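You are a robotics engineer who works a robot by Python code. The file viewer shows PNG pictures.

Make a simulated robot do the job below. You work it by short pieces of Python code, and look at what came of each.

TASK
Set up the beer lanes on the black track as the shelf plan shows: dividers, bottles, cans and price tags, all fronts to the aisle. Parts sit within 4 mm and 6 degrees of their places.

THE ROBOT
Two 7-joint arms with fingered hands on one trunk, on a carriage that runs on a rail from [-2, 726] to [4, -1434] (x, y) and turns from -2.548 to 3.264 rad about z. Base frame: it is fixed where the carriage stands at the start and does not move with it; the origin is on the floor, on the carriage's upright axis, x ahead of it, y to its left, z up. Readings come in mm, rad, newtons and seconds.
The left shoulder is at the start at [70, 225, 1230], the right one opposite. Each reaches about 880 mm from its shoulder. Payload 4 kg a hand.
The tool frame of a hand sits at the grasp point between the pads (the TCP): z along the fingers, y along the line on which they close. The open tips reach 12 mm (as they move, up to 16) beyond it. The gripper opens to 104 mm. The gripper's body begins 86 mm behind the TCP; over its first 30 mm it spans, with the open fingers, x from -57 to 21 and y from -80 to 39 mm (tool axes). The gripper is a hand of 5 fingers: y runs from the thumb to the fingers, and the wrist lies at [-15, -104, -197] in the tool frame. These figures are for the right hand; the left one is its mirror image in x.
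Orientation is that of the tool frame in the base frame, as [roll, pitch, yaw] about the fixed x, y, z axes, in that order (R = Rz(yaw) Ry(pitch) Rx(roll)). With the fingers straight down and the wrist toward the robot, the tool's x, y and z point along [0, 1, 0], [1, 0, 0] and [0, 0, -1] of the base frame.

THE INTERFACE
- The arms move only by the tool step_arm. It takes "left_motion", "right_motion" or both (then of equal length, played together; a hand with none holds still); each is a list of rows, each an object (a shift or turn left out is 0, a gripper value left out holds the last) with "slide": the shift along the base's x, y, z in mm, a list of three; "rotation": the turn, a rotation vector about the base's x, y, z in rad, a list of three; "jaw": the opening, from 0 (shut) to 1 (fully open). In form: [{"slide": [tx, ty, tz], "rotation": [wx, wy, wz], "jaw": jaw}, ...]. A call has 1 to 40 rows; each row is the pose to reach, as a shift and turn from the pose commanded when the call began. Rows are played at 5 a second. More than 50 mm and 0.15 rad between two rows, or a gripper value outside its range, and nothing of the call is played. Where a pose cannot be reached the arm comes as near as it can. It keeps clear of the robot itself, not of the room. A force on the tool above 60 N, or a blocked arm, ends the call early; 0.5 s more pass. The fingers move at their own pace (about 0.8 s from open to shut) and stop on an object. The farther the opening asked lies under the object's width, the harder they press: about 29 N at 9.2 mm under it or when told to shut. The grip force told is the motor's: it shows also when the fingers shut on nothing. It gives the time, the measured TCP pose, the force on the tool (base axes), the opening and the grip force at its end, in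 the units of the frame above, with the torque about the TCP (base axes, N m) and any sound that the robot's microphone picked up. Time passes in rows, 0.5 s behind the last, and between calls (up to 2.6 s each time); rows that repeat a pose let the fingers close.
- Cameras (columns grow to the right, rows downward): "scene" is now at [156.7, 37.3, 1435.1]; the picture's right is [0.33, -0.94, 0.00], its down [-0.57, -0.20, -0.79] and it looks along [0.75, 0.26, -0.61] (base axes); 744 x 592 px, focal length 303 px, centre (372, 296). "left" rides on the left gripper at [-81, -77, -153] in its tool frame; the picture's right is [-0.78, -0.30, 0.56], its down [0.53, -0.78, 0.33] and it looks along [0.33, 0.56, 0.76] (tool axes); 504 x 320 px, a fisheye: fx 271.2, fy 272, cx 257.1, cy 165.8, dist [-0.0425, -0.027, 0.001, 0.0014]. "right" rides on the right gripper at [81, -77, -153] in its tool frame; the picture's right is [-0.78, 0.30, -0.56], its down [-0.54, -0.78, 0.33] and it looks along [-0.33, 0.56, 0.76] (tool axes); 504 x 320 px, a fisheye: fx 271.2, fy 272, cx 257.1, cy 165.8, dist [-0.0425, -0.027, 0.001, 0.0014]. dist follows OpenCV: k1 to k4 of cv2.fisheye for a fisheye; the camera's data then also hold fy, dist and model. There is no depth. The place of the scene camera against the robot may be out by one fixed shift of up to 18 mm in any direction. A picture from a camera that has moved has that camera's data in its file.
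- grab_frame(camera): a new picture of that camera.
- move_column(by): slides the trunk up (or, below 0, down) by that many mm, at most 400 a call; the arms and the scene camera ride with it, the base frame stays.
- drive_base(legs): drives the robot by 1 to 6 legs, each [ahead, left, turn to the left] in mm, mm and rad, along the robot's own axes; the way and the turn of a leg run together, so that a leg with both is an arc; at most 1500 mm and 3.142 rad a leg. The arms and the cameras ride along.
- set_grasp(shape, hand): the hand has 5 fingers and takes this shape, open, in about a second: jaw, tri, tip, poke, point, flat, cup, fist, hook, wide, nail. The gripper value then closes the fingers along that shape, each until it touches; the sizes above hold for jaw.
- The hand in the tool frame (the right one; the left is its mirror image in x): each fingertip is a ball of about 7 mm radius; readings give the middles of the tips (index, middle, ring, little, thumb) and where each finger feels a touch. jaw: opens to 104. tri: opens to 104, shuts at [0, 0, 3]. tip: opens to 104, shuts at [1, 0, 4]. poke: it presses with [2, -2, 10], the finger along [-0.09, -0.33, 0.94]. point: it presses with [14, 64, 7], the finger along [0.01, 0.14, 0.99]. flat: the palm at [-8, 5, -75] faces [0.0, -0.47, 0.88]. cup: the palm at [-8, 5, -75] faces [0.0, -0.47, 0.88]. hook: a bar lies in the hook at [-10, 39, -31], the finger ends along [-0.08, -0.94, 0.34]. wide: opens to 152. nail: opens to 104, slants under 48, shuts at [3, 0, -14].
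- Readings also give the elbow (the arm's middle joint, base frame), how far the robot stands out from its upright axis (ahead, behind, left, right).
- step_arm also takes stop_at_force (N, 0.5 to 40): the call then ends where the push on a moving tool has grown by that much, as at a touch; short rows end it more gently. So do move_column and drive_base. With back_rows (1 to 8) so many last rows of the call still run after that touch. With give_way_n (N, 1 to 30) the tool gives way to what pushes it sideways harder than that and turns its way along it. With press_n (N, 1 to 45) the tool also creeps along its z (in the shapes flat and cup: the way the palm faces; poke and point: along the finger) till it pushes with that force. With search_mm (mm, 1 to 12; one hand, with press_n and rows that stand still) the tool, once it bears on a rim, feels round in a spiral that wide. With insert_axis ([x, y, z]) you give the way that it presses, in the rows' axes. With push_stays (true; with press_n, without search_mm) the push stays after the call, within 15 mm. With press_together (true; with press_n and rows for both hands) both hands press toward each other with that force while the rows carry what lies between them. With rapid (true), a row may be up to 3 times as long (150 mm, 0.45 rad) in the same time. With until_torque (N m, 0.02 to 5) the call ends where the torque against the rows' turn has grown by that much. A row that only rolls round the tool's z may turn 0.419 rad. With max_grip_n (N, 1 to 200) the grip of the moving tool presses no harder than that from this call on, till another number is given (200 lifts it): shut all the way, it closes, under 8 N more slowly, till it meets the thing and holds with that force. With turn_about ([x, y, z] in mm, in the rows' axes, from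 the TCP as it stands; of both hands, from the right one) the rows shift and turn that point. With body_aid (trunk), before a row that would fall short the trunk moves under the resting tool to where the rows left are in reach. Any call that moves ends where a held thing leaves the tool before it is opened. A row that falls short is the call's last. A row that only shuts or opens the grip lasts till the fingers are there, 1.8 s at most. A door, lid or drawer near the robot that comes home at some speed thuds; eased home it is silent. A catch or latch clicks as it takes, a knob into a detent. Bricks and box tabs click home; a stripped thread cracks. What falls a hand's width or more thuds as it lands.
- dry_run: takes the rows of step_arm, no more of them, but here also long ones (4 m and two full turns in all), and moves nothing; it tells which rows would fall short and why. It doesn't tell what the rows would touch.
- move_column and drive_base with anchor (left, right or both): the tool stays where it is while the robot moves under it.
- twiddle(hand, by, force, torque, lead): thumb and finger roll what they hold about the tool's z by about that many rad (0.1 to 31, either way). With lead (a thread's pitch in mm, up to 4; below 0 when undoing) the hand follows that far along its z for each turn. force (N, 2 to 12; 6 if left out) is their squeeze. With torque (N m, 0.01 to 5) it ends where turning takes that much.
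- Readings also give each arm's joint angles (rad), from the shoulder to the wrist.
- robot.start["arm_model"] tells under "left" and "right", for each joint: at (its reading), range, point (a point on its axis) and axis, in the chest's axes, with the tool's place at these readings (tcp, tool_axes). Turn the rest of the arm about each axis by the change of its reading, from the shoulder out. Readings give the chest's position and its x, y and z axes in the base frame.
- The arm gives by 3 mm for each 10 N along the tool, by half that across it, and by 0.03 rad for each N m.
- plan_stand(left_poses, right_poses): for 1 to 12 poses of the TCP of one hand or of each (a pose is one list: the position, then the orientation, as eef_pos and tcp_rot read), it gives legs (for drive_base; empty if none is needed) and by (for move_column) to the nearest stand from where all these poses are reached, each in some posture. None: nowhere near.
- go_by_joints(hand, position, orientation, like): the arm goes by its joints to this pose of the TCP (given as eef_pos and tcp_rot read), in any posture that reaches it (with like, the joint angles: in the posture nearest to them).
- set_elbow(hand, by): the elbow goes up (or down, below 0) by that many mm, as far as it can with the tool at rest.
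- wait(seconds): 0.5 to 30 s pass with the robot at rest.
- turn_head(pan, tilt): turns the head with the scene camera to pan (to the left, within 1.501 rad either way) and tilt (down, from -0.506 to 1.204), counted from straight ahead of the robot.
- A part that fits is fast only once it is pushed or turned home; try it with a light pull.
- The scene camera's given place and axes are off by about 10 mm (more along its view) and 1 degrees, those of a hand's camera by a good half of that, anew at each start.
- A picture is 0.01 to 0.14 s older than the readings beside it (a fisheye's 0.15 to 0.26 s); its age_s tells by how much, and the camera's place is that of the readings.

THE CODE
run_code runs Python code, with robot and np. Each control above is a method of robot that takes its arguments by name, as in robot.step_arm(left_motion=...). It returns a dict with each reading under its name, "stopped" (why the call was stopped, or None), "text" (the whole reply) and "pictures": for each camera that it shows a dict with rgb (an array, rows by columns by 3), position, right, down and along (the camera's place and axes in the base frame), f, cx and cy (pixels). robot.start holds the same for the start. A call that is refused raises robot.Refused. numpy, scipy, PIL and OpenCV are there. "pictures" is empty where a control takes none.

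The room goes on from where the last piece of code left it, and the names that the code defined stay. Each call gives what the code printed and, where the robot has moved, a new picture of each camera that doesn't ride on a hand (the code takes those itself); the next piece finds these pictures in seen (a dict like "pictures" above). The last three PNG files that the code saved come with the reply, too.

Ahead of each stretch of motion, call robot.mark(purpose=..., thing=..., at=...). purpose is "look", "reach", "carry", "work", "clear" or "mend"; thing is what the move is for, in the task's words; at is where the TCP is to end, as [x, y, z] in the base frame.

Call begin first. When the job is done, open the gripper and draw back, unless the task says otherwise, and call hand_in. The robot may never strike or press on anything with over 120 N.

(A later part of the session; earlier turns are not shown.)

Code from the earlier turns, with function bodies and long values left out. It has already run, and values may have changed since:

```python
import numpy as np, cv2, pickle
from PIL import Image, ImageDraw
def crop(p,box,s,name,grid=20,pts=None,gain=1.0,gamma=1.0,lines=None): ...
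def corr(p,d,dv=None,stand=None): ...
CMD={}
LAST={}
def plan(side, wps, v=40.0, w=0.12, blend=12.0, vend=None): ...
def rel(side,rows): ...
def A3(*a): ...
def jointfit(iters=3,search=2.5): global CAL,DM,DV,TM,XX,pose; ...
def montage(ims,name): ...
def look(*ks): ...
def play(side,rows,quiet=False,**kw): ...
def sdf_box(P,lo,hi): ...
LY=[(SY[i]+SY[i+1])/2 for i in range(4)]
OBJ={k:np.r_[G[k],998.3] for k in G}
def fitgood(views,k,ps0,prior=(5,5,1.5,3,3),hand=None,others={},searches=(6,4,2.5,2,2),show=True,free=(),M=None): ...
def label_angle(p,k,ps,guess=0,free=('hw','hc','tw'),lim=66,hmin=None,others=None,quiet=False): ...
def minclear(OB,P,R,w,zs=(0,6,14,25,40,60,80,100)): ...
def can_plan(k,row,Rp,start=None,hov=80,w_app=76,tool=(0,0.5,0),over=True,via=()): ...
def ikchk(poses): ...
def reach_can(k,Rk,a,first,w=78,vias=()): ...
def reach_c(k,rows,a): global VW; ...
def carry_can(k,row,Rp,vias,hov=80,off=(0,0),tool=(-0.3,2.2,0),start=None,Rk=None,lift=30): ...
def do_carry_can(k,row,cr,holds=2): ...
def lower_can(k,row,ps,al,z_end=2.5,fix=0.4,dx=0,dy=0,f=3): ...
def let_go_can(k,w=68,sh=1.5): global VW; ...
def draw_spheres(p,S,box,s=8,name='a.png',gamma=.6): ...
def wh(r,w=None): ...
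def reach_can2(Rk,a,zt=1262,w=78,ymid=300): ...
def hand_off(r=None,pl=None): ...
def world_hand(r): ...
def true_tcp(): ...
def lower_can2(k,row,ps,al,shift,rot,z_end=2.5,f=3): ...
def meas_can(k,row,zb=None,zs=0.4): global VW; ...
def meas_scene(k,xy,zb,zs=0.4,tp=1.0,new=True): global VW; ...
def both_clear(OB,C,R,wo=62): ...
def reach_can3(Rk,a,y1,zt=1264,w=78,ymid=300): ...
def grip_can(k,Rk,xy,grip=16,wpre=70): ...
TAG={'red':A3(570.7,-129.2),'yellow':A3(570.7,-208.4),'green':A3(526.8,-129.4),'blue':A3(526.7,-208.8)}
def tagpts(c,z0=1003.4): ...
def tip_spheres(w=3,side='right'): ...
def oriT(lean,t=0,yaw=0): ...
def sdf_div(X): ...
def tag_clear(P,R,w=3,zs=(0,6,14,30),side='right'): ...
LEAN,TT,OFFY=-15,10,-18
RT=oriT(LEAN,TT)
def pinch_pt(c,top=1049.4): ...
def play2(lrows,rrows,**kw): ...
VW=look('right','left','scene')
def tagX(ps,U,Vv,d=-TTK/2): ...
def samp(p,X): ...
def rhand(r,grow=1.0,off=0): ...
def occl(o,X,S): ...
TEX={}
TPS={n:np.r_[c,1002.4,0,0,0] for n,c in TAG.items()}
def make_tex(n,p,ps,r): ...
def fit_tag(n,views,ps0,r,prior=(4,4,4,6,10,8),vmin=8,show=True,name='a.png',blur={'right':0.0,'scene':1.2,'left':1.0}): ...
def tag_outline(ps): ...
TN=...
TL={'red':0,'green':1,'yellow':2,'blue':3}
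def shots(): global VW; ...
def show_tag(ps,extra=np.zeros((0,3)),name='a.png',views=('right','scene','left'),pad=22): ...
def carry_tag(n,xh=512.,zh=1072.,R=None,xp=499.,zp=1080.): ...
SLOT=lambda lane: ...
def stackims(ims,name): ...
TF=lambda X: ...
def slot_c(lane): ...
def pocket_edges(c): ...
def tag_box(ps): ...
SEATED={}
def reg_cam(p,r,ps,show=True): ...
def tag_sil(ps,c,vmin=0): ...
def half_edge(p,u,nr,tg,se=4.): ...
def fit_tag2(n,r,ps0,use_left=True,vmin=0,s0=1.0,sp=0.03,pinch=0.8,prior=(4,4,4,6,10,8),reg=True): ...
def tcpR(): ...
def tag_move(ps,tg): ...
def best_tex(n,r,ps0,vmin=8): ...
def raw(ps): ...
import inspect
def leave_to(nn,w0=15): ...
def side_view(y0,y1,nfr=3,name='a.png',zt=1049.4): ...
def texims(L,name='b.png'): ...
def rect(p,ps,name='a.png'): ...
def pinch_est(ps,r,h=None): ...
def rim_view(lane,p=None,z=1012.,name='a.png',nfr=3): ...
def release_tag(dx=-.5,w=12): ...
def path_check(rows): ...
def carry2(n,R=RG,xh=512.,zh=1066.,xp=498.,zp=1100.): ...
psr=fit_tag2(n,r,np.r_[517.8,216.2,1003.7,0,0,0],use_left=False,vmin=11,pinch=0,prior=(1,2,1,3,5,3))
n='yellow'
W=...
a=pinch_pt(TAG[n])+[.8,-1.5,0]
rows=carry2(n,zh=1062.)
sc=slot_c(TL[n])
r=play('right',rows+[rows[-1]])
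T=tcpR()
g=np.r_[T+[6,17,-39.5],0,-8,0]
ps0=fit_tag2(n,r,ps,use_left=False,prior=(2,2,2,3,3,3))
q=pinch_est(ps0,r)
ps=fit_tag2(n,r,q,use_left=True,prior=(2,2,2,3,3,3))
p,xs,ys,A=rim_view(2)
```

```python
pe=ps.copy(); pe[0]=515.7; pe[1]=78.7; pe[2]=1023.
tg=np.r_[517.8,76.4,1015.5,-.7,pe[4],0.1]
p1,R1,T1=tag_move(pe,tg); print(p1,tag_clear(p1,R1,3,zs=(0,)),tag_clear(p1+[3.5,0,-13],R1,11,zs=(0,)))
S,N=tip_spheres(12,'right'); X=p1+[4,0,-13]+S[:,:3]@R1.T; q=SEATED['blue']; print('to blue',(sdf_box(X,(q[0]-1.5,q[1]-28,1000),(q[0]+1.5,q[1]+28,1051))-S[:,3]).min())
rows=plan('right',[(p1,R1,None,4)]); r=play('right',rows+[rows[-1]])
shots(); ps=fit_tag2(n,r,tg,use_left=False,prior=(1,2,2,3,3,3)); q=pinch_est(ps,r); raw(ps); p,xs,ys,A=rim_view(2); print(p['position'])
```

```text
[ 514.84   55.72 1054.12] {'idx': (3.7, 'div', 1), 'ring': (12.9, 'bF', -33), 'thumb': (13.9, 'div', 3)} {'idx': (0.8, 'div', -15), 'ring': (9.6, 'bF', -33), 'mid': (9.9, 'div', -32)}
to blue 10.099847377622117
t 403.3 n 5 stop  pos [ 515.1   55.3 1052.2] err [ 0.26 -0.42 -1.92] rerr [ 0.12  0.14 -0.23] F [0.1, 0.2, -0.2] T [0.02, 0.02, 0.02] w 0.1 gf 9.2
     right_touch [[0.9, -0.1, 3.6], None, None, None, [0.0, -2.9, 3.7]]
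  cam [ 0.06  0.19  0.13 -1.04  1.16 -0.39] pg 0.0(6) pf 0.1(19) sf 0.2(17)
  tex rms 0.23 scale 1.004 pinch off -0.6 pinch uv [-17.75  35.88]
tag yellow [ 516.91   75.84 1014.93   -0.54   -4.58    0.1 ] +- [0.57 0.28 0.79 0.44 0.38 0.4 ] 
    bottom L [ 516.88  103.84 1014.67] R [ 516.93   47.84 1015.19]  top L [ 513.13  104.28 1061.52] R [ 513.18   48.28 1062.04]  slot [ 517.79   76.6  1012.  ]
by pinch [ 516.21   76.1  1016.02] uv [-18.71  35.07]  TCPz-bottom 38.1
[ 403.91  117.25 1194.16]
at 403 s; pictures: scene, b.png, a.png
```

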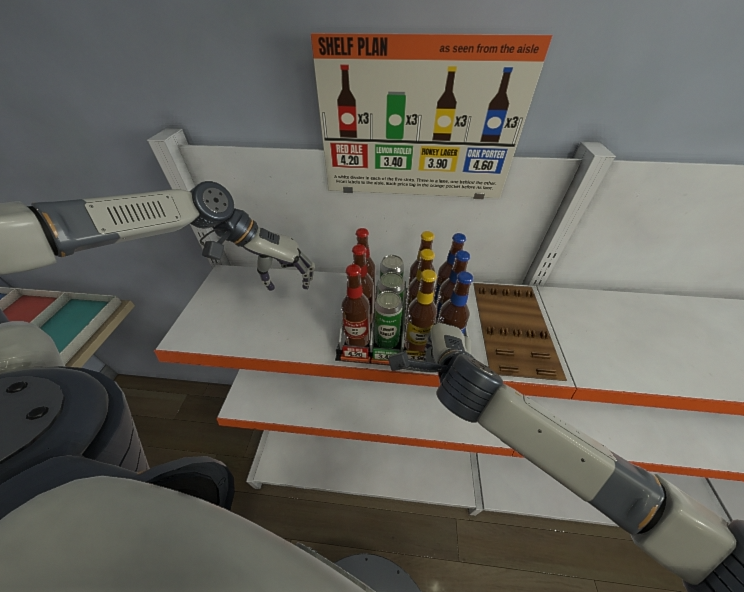

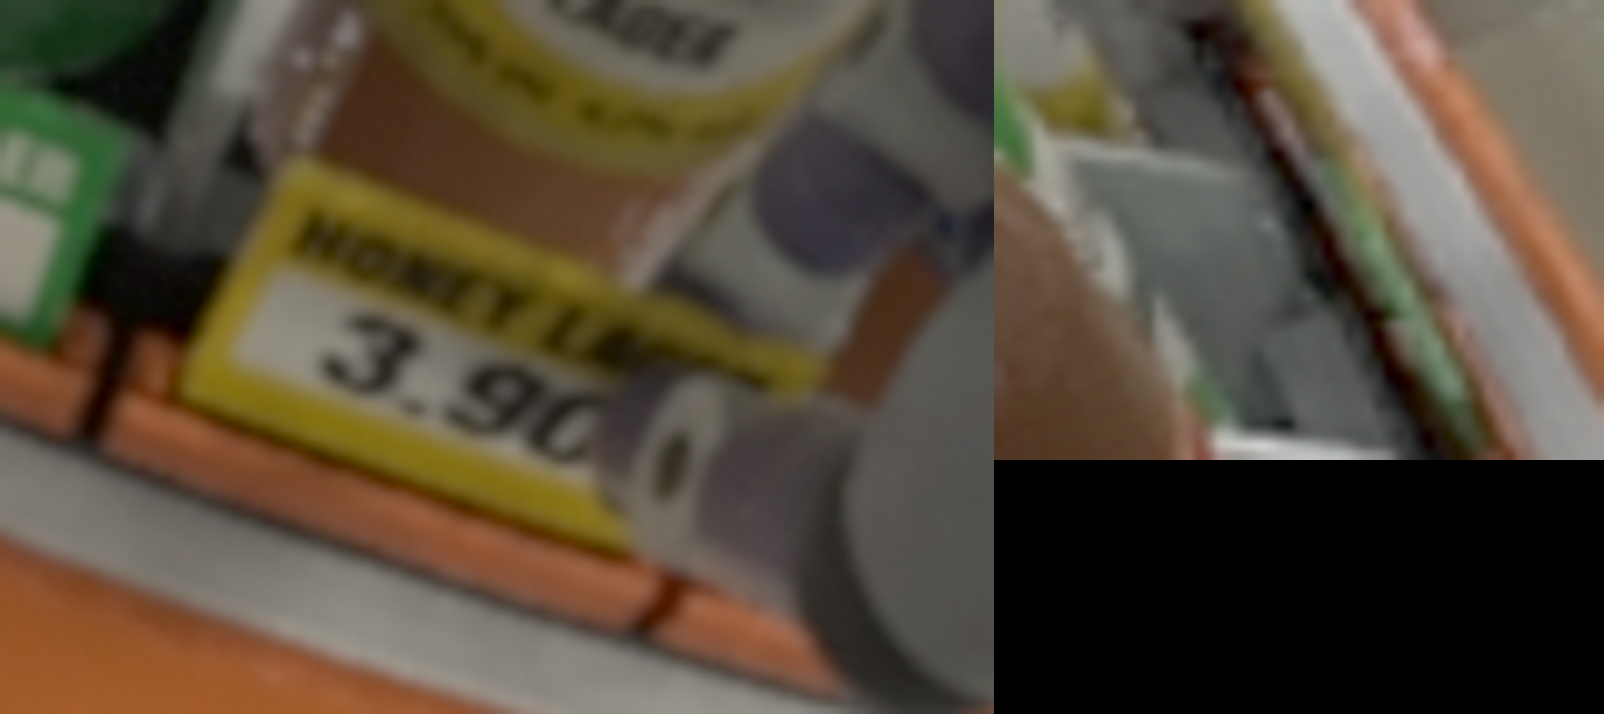

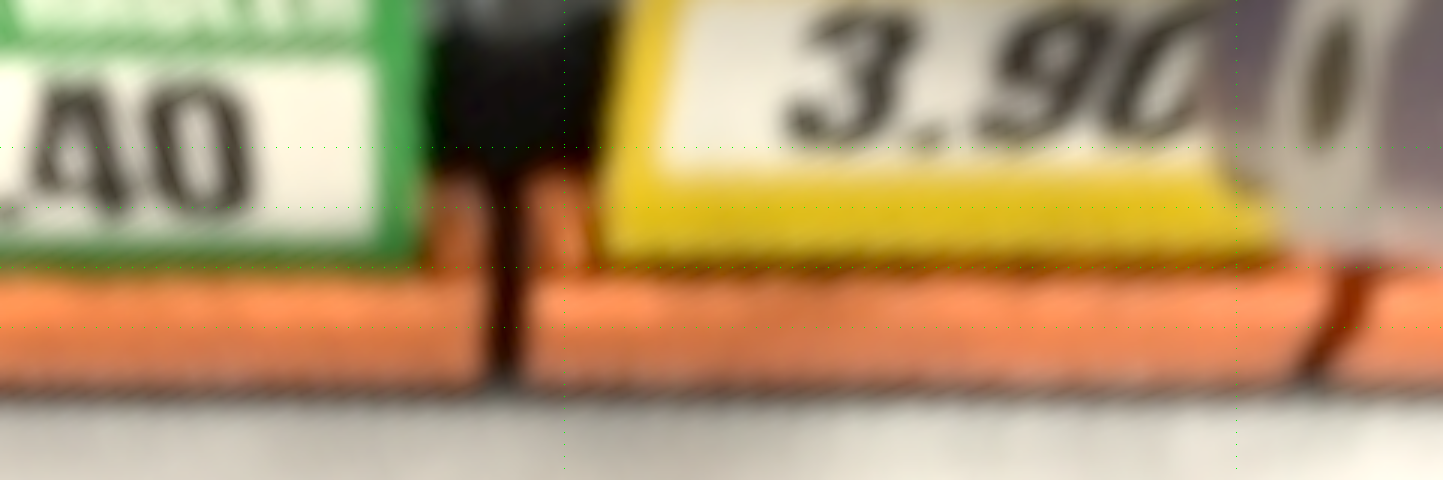

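```python
p0,R0=CMD['right']; print(tag_clear(p0+[4.5,.3,-13],R0,3,zs=(0,)),tag_clear(p0+[4.5,.3,-13],R0,8,zs=(0,)))
robot.mark(purpose='work',thing=TN[n],at=list(p0+[4.7,.3,-13]))
rows=[(p0+A3(*d),R0,0.) for d in ([1,.3,-1],[1.2,.3,-3],[1.4,.3,-5],[2,.3,-7],[3,.3,-8.8],[4,.3,-10.3])]
r=play('right',rows+[rows[-1]],stop_at_force=3.5); print(r['right_fingertips'])
shots(); ps=fit_tag2(n,r,np.r_[518.2,76.4,1005,0,-1,0],use_left=False,vmin=11,prior=(1,2,2,3,3,3)); q=pinch_est(ps,r); raw(ps); p,xs,ys,A=rim_view(2); xs,ys,(A,B)=side_view(60,200,zt=1051.,name='c.png')
```

```text
{'idx': (1.5, 'div', -15), 'ring': (8.7, 'bF', -33), 'mid': (9.2, 'div', -32)} {'idx': (1.3, 'div', -15), 'ring': (8.7, 'bF', -33), 'mid': (9.2, 'div', -32)}
t 405.3 n 7 stop  pos [ 518.5   55.5 1043.6] err [-0.34 -0.52 -0.22] rerr [ 0.23  0.13 -0.23] F [-0.3, -0.1, 0.0] T [-0.02, 0.02, -0.01] w 0.1 gf 8.9
     right_touch [[0.5, 0.1, 1.9], None, None, None, [0.5, -3.9, 3.7]]
[[2.1, 4.1, 3.7], [-8.6, -2.7, -58.9], [-24.7, -5.3, -64.4], [-36.9, -5.8, -70.6], [0.1, -8.4, 2.6]]
  cam [ 0.03  0.1   0.39 -2.76  0.47  0.71] pg 0.0(6) pf 0.2(18) sf 0.2(15)
  tex rms 0.20 scale 1.012 pinch off -0.6 pinch uv [-18.27  34.7 ]
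tag yellow [ 517.44   75.82 1005.97   -0.05   -2.33    0.22] +- [0.56 0.27 0.77 0.42 0.42 0.44] 
    bottom L [ 517.34  103.82 1005.95] R [ 517.55   47.82 1005.99]  top L [ 515.43  103.85 1052.91] R [ 515.64   47.85 1052.95]  slot [ 517.79   76.6  1012.  ]
by pinch [ 519.16   75.19 1003.25] uv [-17.35  37.26]  TCPz-bottom 40.6
  cam [ 0.28  0.01 -0.04  0.11  0.68 -0.03] pb -1.4(3) pg 0.4(1) pf -0.2(16) fb -0.7(5) fa -0.4(9) sf -0.1(19)
at 405 s; pictures: scene, b.png, a.png, c.png
```

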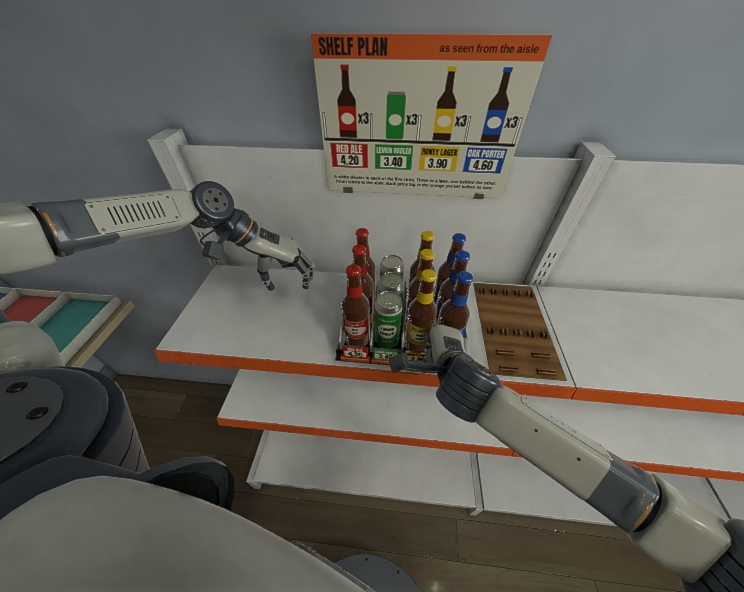

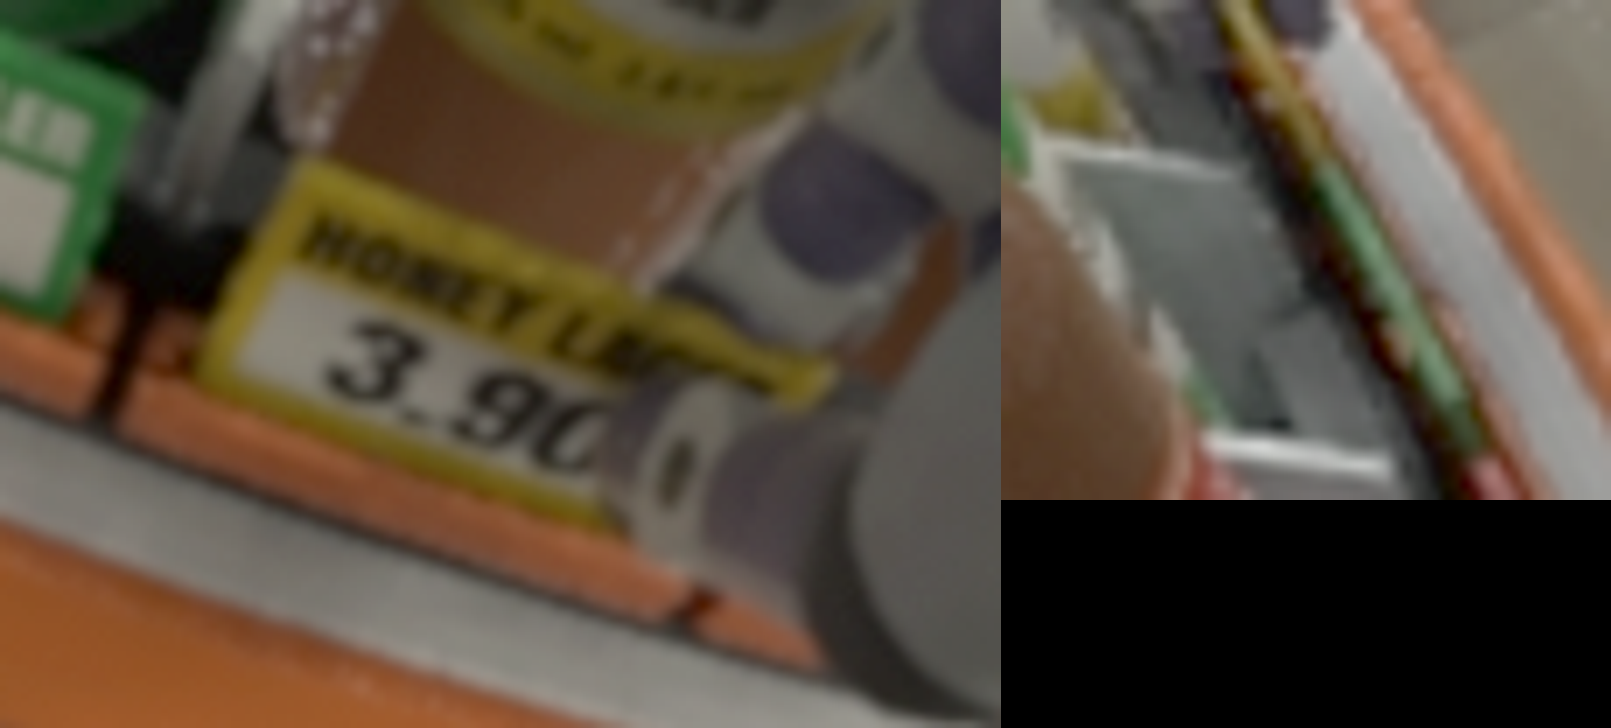

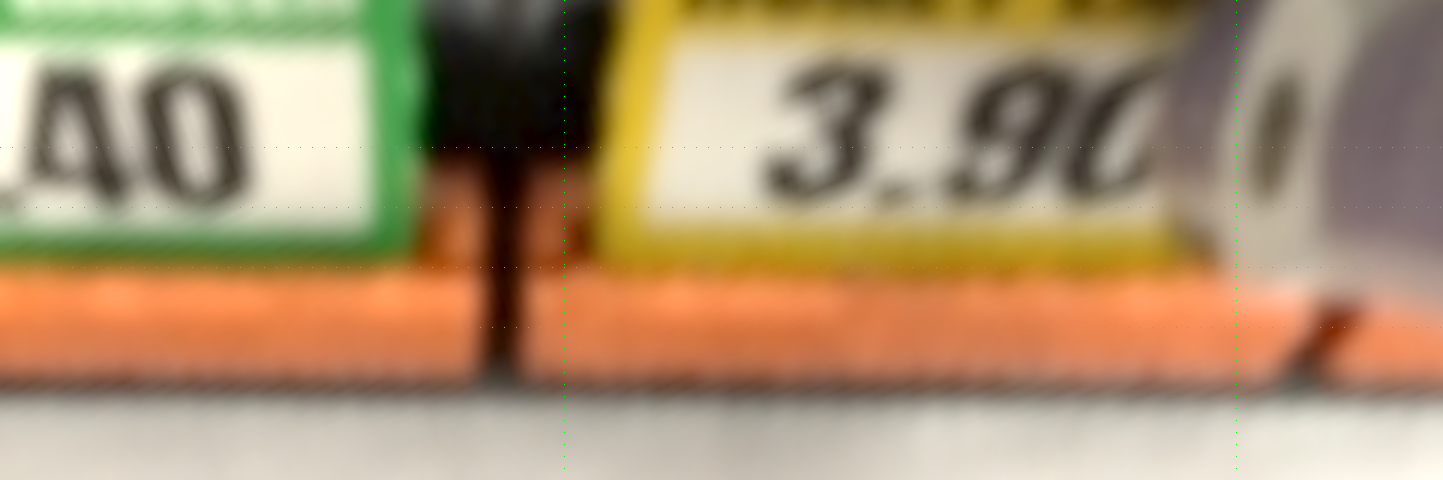

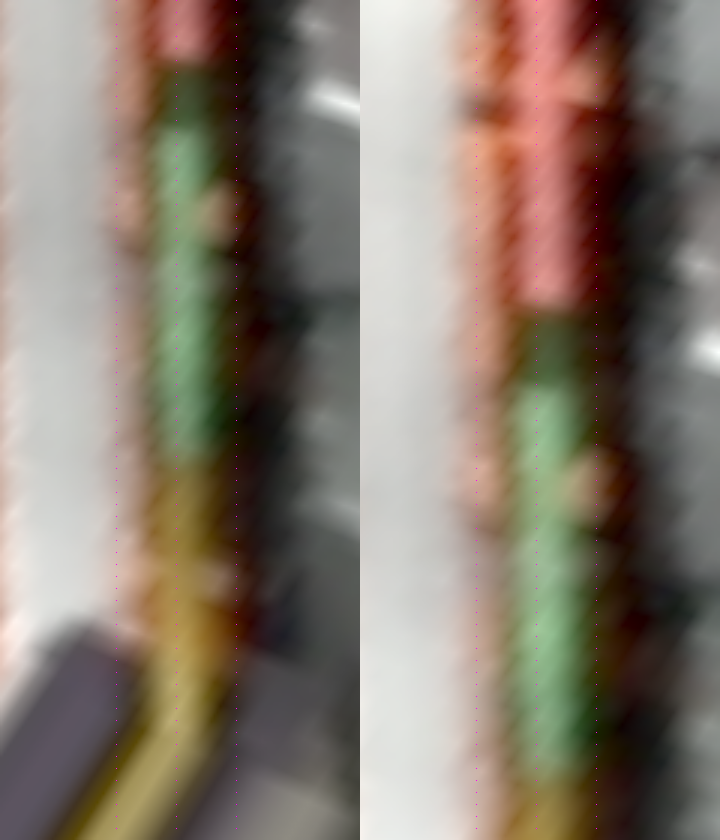

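```python
p0,R0=CMD['right']
rows=[(p0+A3(*d),R0,0.) for d in ([.3,0,-1.2],[.5,0,-2.4],[.5,0,-3.5])]
r=play('right',rows+[rows[-1]],stop_at_force=5); print(r['right_fingertips'])
shots(); ps=fit_tag2(n,r,np.r_[518.2,76.2,1003.7,0,0,0],use_left=False,vmin=11,prior=(1,2,2,3,3,3)); p,xs,ys,A=rim_view(2); xs,ys,(A,B)=side_view(60,200,zt=1051.,name='c.png')
```

```text
t 406.2 n 4 stop  pos [ 518.6   55.1 1041.5] err [-0.74 -0.92  1.18] rerr [ 0.23  0.13 -0.23] F [-0.8, -0.4, 2.1] T [-0.03, 0.04, -0.01] w 0.1 gf 9.1
     right_touch [[0.7, -0.1, 1.7], None, None, None, [0.8, -3.9, 4.7]]
[[2.1, 4.1, 3.7], [-8.6, -2.7, -58.9], [-24.7, -5.3, -64.4], [-36.9, -5.8, -70.6], [1.3, -8.8, 3.2]]
  cam [ 0.03  0.13  0.31 -1.93  0.57  0.34] pg 0.0(6) pf 0.2(18) sf 0.2(14)
  tex rms 0.22 scale 1.015 pinch off -0.5 pinch uv [-17.91  34.92]
tag yellow [ 517.38   76.28 1005.17    0.05   -1.36    0.17] +- [0.56 0.26 0.77 0.41 0.42 0.44] 
    bottom L [ 517.29  104.28 1005.19] R [ 517.46   48.28 1005.14]  top L [ 516.18  104.23 1052.18] R [ 516.35   48.23 1052.13]  slot [ 517.79   76.6  1012.  ]
  cam [-0.02 -0.15 -0.13  0.85  0.    0.19] pb -1.9(1) pf -0.1(18) fb -0.6(4) fa -0.7(9) sf 0.0(20)
at 406 s; pictures: scene, a.png, c.png
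```

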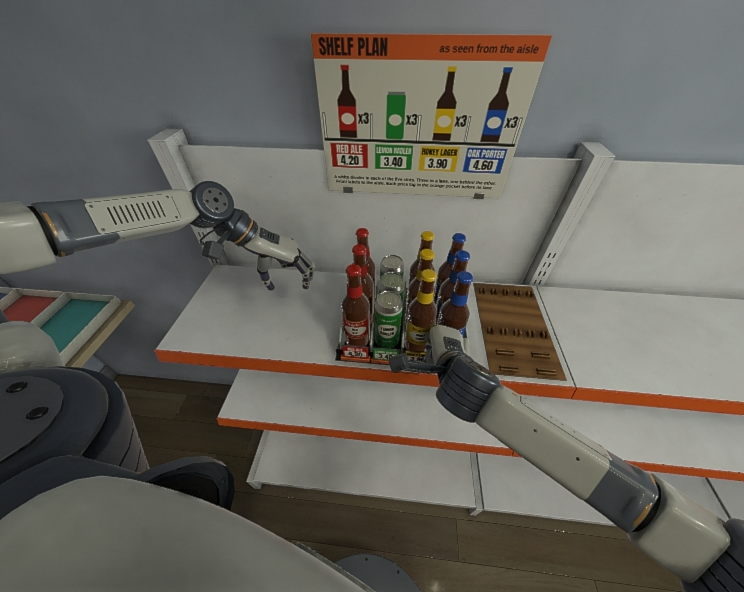

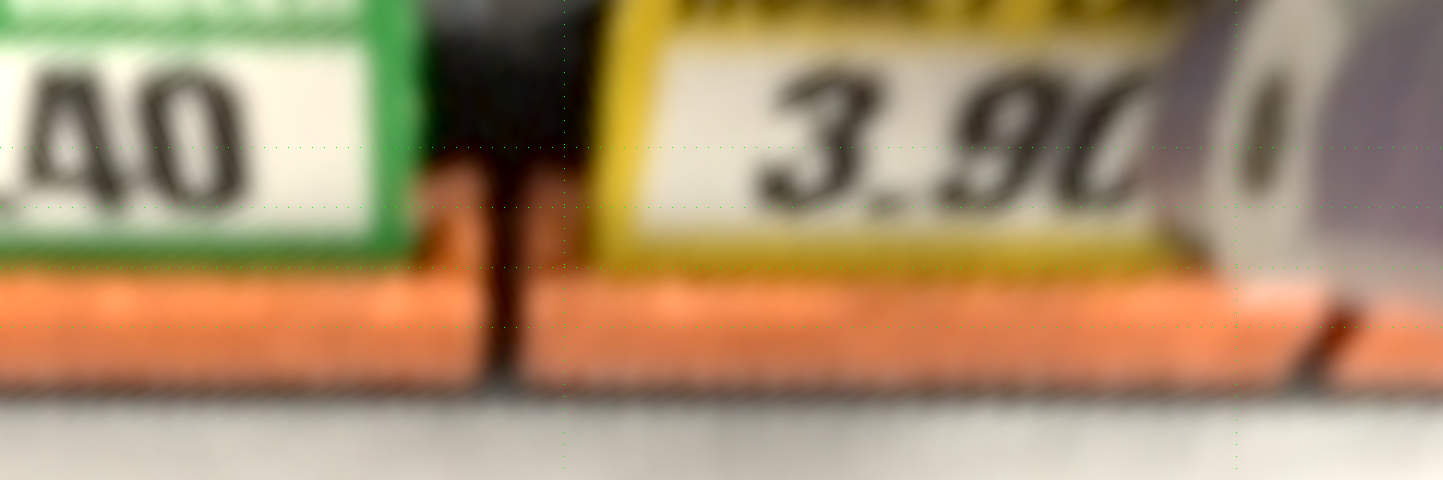

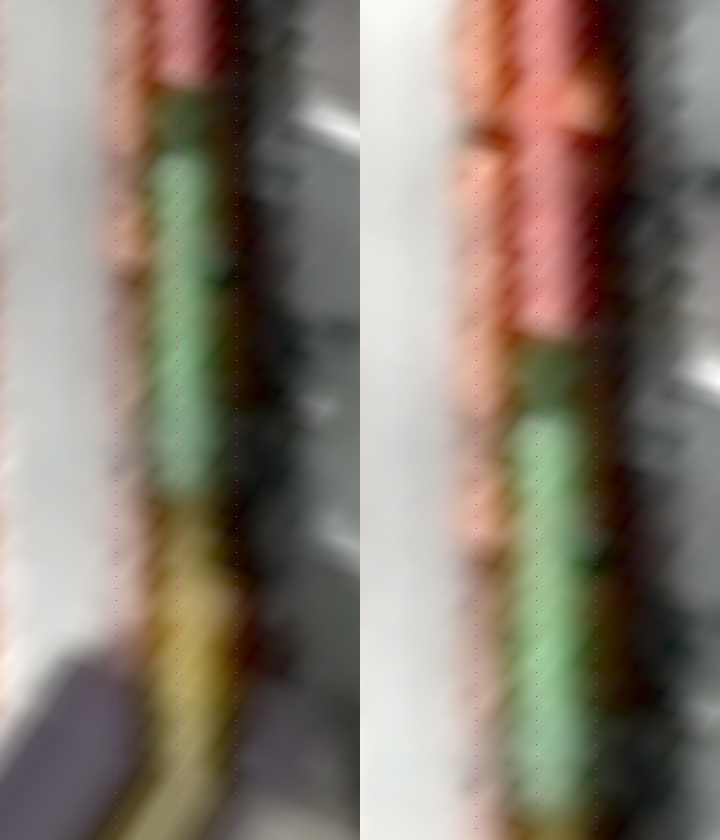

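```python
r=release_tag(dx=-1,w=10); print(r['right_fingertips'])
shots(); psy=fit_tag2(n,r,np.r_[518.2,76.2,1003.7,0,0,0],use_left=False,vmin=11,pinch=0,prior=(1,2,1,3,5,3)); raw(psy); p,xs,ys,A=rim_view(2); xs,ys,(A,B)=side_view(70,260,zt=1051.,name='c.png')
```

```text
t 408.4 n 5 stop  pos [ 516.6   55.  1065.8] err [-1.24 -1.02 -1.52] rerr [ 0.12  0.14 -0.23] F [0.9, -0.5, -0.4] T [0.0, 0.02, 0.02] w 9.7 gf 0.1
[[0.4, 12.1, 4.0], [-6.9, -3.6, -46.5], [-25.5, -7.4, -55.4], [-35.8, -7.8, -61.8], [-0.1, -12.2, 3.3]]
  cam [-0.02 -0.04  0.26  2.57  1.02 -4.96] pg 0.2(7) pf 0.0(3) sf 0.2(5)
  tex rms 0.80 scale 0.955 pinch off 6.2 pinch uv [-14.35  59.26]
tag yellow [ 521.16   86.23 1004.71   14.4    -8.92    5.94] +- [0.51 0.32 0.8  0.45 0.33 0.36] 
    bottom L [ 517.28  113.09 1011.59] R [525.04  59.37 997.83]  top L [ 511.47  100.74 1056.56] R [ 519.23   47.01 1042.8 ]  slot [ 517.79   76.6  1012.  ]
  cam [ 0.01  0.02 -0.18 -0.47 -0.    0.11] pb -1.6(2) pf -0.0(17) fb -0.7(4) fa -0.5(9) sf -0.0(19)
at 408 s; pictures: scene, b.png, a.png, c.png
```

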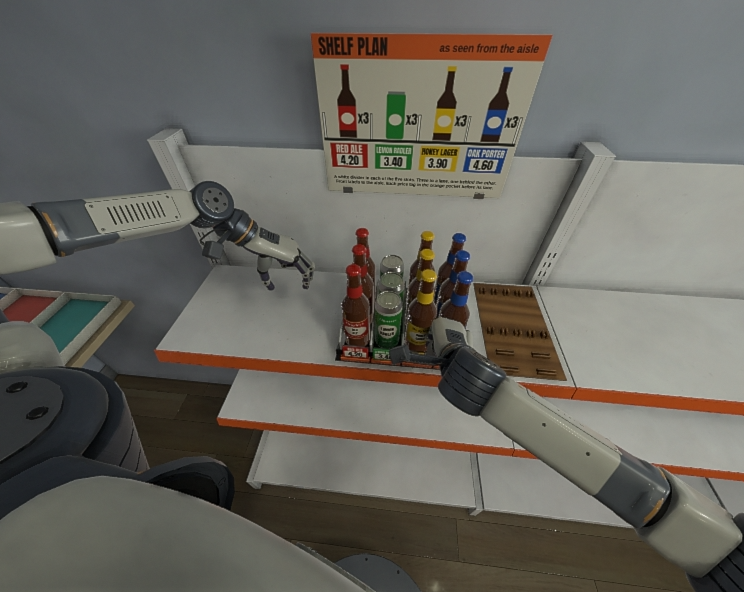

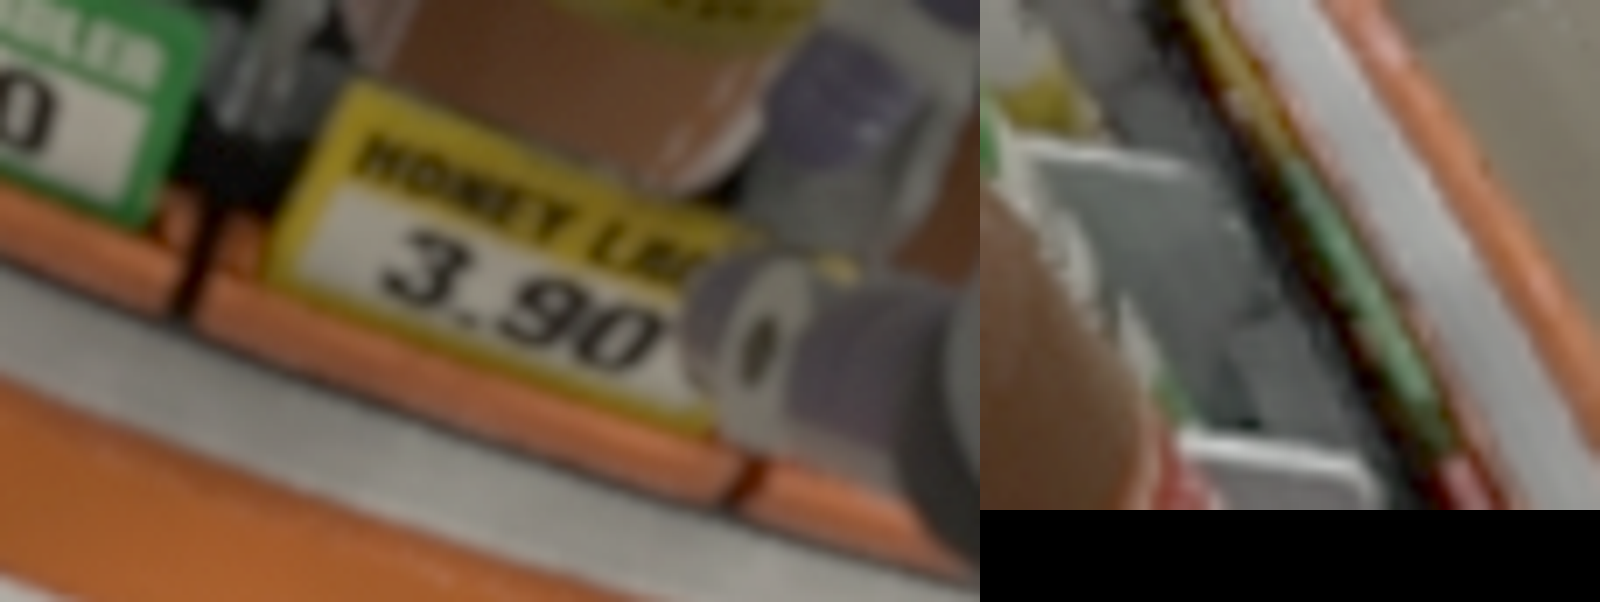

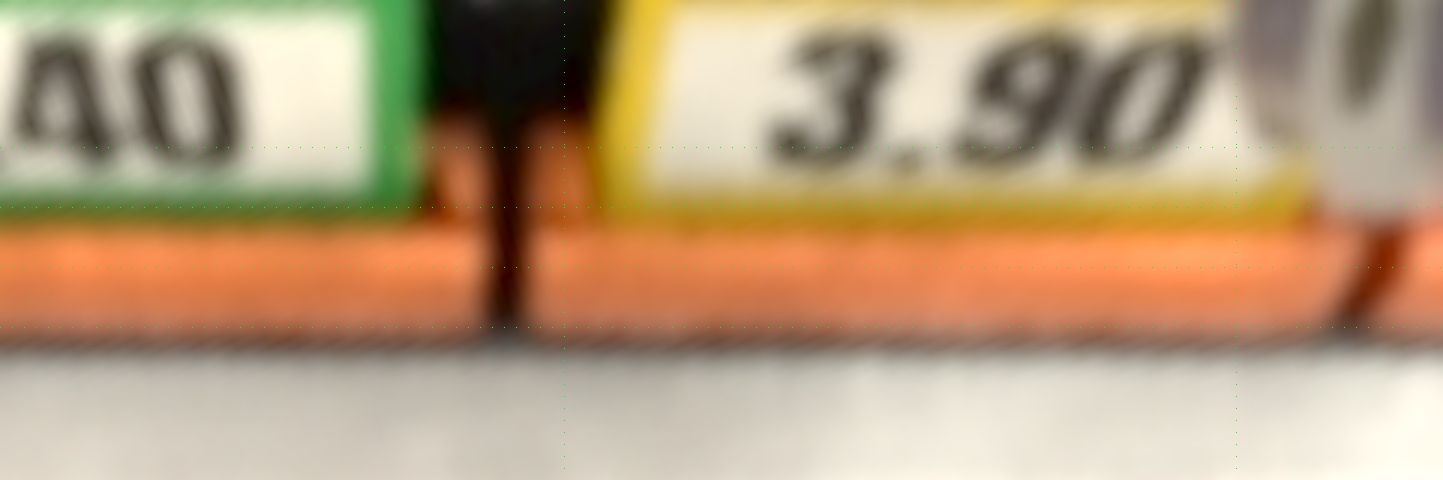

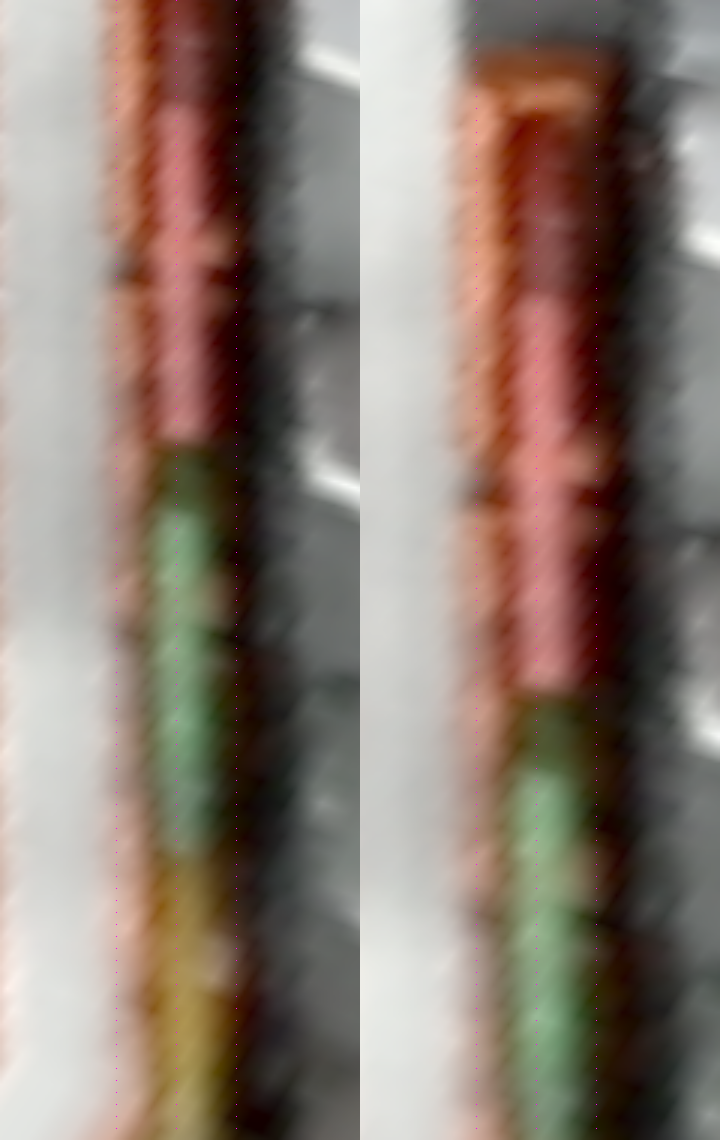

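```python
SEATED['yellow']=np.array([518.3,76.3,1003.7,0,0,0]); p,R=CMD['right']
end=A3(400,-90,1140)
W=[(p+[-10,-3,12],None,None,14),(p+[-45,-25,34],None,None,30),(end+[14,25,-8],None,1.0,36),(end,None,1.0,14)]
rows=plan('right',W,blend=12); print([(np.round(q[0]).tolist(),round(q[2]*104),min(v[0] for v in tag_clear(q[0],q[1],q[2]*104,zs=(0,)).values())) for q in rows])
d=robot.dry_run(right_motion=rel('right',rows))['text']; print(d[:200])
if d.startswith('every row'):
    robot.mark(purpose='clear',thing=TN[n],at=list(end)); r=play('right',rows)
shots()
crop(VW['scene'],(320,215,490,385),6,'a.png',grid=0,gamma=.8)
Image.fromarray(VW['right']['rgb']).resize((1260,800),Image.BICUBIC).save('b.png'); Image.fromarray(VW['left']['rgb']).resize((1260,800),Image.BICUBIC).save('c.png')
```

```text
[([512.0, 54.0, 1073.0], 10, 10.4), ([500.0, 48.0, 1084.0], 10, 24.8), ([480.0, 35.0, 1096.0], 10, 40.4), ([463.0, 15.0, 1106.0], 26, 49.8), ([448.0, -9.0, 1114.0], 50, 56.3), ([433.0, -34.0, 1122.0], 74, 70.1), ([419.0, -57.0, 1129.0], 97, 86.7), ([410.0, -73.0, 1134.0], 104, 102.0), ([404.0, -83.0, 1138.0], 104, 113.7), ([400.0, -90.0, 1140.0], 104, 117.9)]
every row is in reach
right fingertips at the last pose, as now bent (base frame): [[413.0, -90.0, 1139.0], [383.0, -105.0, 1181.0], [377.0, -123.0, 1185.0], [373.0, -135.0, 1189.0], [389.0, -88.0, 11
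t 410.9 n 10 stop  pos [ 399.8  -91.7 1139.6] err [-0.2 -1.7 -0.4] rerr [ 0.22 -0.04 -0.26] F [0.5, -0.2, -0.6] T [0.03, -0.02, -0.01] w 94.7 gf 0.1
at 411 s; pictures: scene, a.png, b.png, c.png
```

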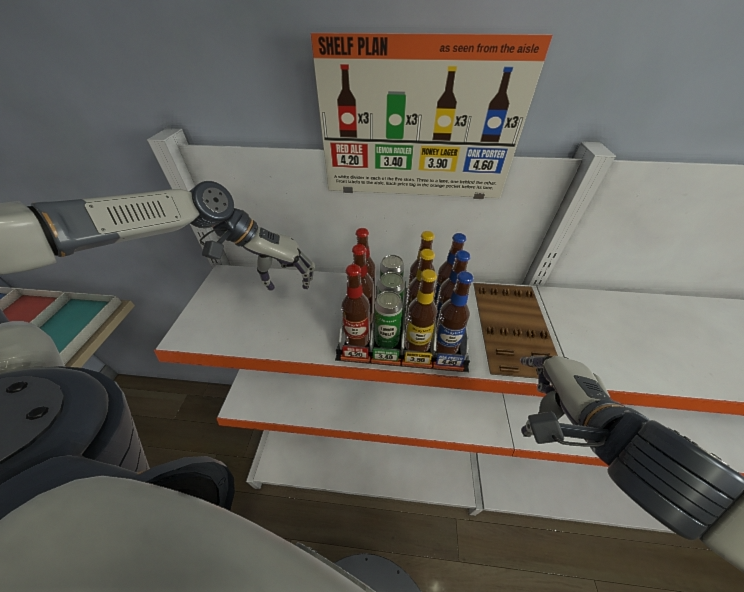

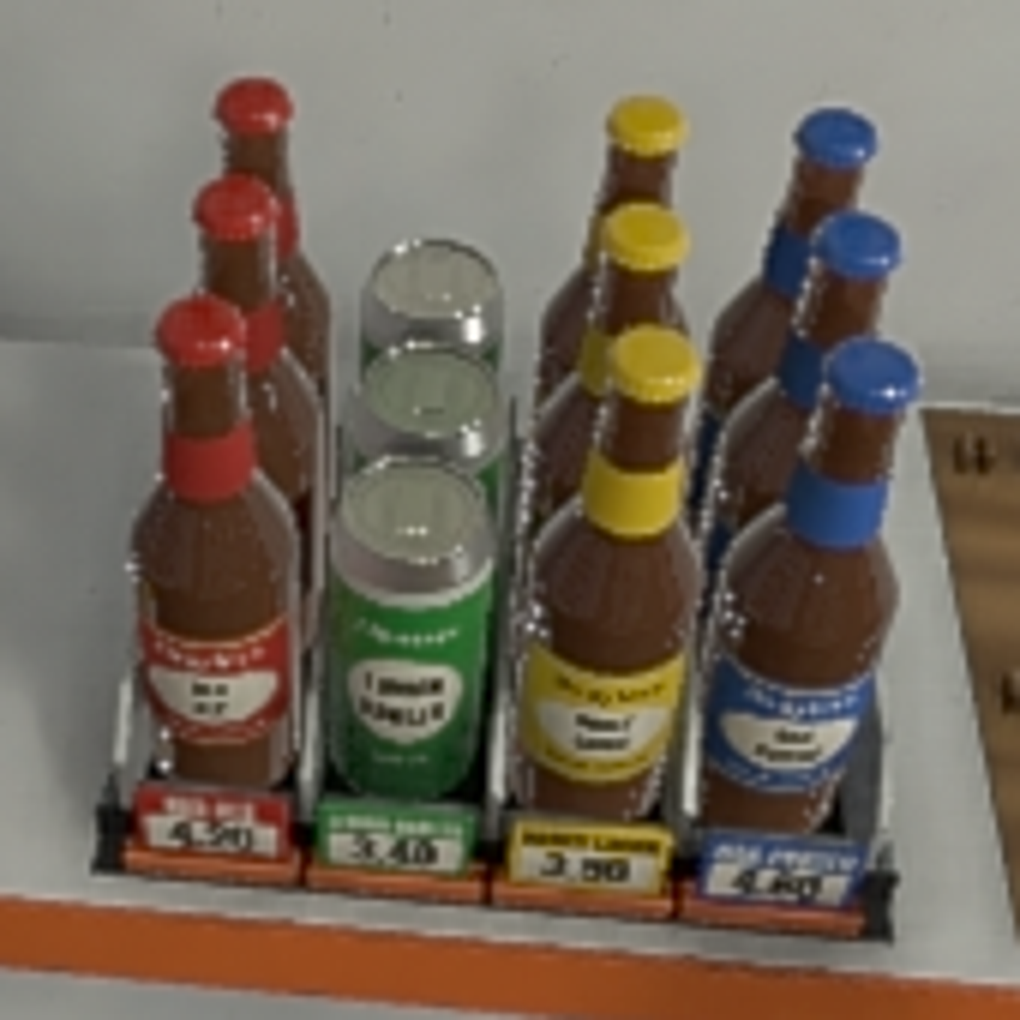

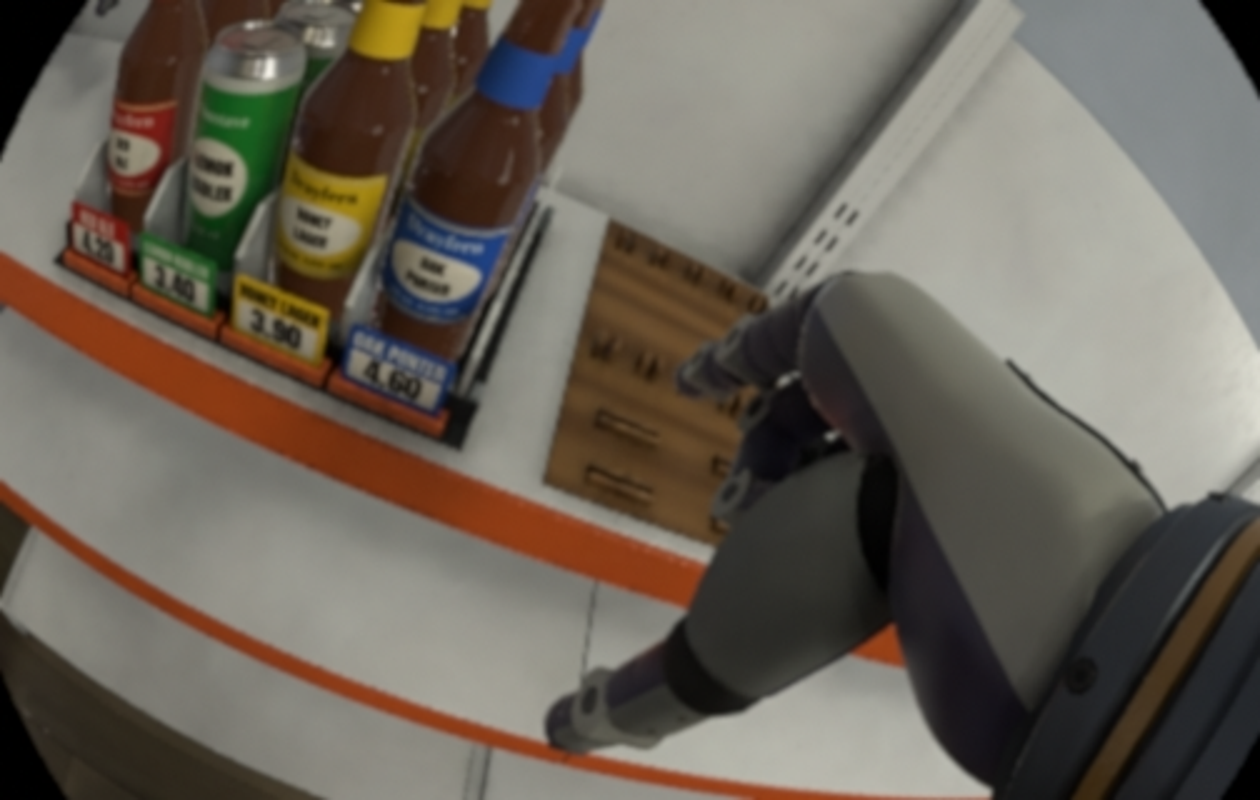

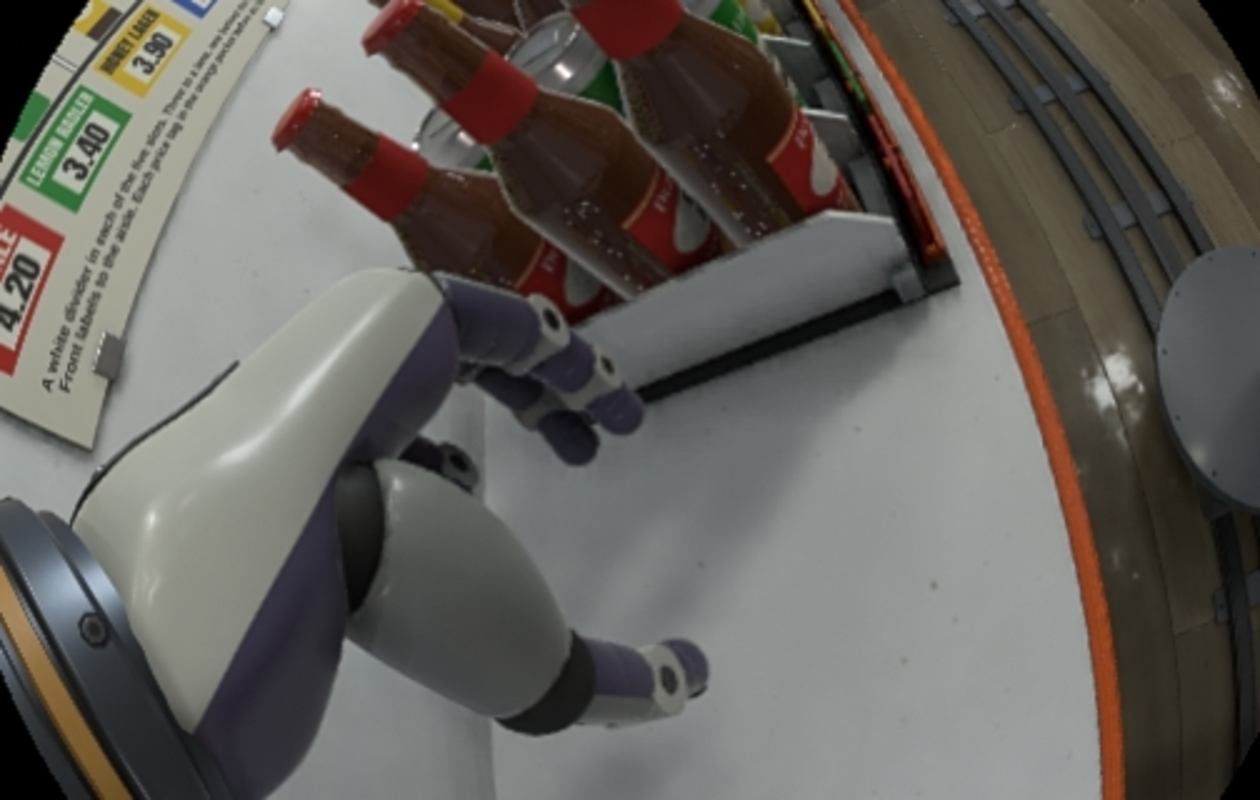

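```python
P=[look('scene')['scene'] for i in range(4)]; p=dict(P[0]); p['rgb']=np.mean([q['rgb'].astype(float) for q in P],0).astype(np.uint8); sc_=corr(p,np.zeros(6),DV['S7'])
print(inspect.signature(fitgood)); 
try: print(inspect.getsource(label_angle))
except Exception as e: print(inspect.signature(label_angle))
for k in OBJ:
    try:
        x=fitgood({'scene':sc_},k,np.r_[OBJ[k],0,0],prior=(5,5,.05,.02,.02),others=OBJ); print('==',k,'was',np.round(OBJ[k],1),'now',np.round(np.array(x[0] if isinstance(x,tuple) else x)[:3],1))
    except Exception as e: print(k,'err',e)
ys=np.arange(255,-32,-.25); zs=np.arange(1060,995,-.25); YY,ZZ=np.meshgrid(ys,zs); ims=[]
for pc in (sc_,reg_cam(VW['right'],LAST['r'],None)):
    A=samp(pc,np.stack([0*YY+517.,YY,ZZ],-1))[0].astype(float); I=(255*np.clip(A/np.percentile(A,99.5),0,1)**.8).astype(np.uint8).copy()
    for z in (1050.7,1012): I[int((1060-z)*4),::6]=(255,0,255)
    for y in LY:
        for s in (-28,28): I[::6,int((255-y-s)*4)]=(255,0,255)
    ims.append(I)
Image.fromarray(np.concatenate(ims,0)).resize((1722,780),Image.BICUBIC).save('a.png')
```

```text
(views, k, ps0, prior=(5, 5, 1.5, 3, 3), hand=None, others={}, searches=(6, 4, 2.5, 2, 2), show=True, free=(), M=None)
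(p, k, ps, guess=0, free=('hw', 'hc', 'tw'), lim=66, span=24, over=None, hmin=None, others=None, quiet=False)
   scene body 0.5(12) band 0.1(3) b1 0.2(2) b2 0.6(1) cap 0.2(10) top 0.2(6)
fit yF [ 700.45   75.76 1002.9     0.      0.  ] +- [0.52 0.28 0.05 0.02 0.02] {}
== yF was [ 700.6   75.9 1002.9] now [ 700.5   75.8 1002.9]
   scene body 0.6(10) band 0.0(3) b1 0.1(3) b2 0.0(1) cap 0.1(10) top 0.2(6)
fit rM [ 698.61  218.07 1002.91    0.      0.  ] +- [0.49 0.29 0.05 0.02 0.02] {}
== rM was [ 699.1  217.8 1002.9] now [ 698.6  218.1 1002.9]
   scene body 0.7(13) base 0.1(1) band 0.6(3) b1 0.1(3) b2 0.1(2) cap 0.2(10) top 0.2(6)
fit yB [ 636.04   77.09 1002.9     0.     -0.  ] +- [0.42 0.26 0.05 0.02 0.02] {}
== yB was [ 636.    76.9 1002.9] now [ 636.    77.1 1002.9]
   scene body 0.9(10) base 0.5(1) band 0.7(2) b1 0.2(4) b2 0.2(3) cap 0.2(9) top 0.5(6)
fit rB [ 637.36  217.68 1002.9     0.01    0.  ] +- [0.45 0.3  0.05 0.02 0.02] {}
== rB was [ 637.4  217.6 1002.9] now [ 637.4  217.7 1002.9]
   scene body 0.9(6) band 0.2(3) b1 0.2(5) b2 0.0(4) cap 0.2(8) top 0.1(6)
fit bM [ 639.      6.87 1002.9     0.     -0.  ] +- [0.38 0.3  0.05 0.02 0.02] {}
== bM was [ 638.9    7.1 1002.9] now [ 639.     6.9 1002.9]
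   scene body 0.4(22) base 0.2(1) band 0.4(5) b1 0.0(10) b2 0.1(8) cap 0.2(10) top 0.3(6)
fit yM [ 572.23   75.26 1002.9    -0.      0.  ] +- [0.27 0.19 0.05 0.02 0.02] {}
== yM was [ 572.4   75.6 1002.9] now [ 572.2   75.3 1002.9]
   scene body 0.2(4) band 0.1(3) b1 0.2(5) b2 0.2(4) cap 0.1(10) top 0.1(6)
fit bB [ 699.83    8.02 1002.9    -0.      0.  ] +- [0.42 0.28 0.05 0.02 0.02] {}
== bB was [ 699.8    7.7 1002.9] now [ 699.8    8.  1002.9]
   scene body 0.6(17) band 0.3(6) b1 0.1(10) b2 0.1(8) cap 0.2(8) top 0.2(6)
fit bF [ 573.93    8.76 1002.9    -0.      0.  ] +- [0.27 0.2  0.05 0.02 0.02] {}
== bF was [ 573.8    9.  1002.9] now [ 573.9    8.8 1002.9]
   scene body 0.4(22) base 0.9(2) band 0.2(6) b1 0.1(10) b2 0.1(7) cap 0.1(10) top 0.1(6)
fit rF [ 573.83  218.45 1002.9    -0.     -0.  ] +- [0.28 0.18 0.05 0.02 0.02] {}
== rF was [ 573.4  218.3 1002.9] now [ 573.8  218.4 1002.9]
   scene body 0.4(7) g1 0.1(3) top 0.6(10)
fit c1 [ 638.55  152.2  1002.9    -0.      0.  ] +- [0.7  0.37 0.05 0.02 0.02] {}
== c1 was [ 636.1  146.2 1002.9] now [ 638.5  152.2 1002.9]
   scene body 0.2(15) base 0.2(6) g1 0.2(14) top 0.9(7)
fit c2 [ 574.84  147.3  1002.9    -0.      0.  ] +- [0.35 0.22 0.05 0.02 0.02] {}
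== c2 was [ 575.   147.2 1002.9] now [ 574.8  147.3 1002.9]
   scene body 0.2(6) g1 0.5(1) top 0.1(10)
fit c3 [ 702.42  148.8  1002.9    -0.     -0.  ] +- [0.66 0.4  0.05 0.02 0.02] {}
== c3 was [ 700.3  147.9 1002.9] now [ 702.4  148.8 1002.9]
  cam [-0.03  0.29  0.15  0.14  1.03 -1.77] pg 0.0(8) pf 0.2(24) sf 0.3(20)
at 414 s; pictures: a.png
```

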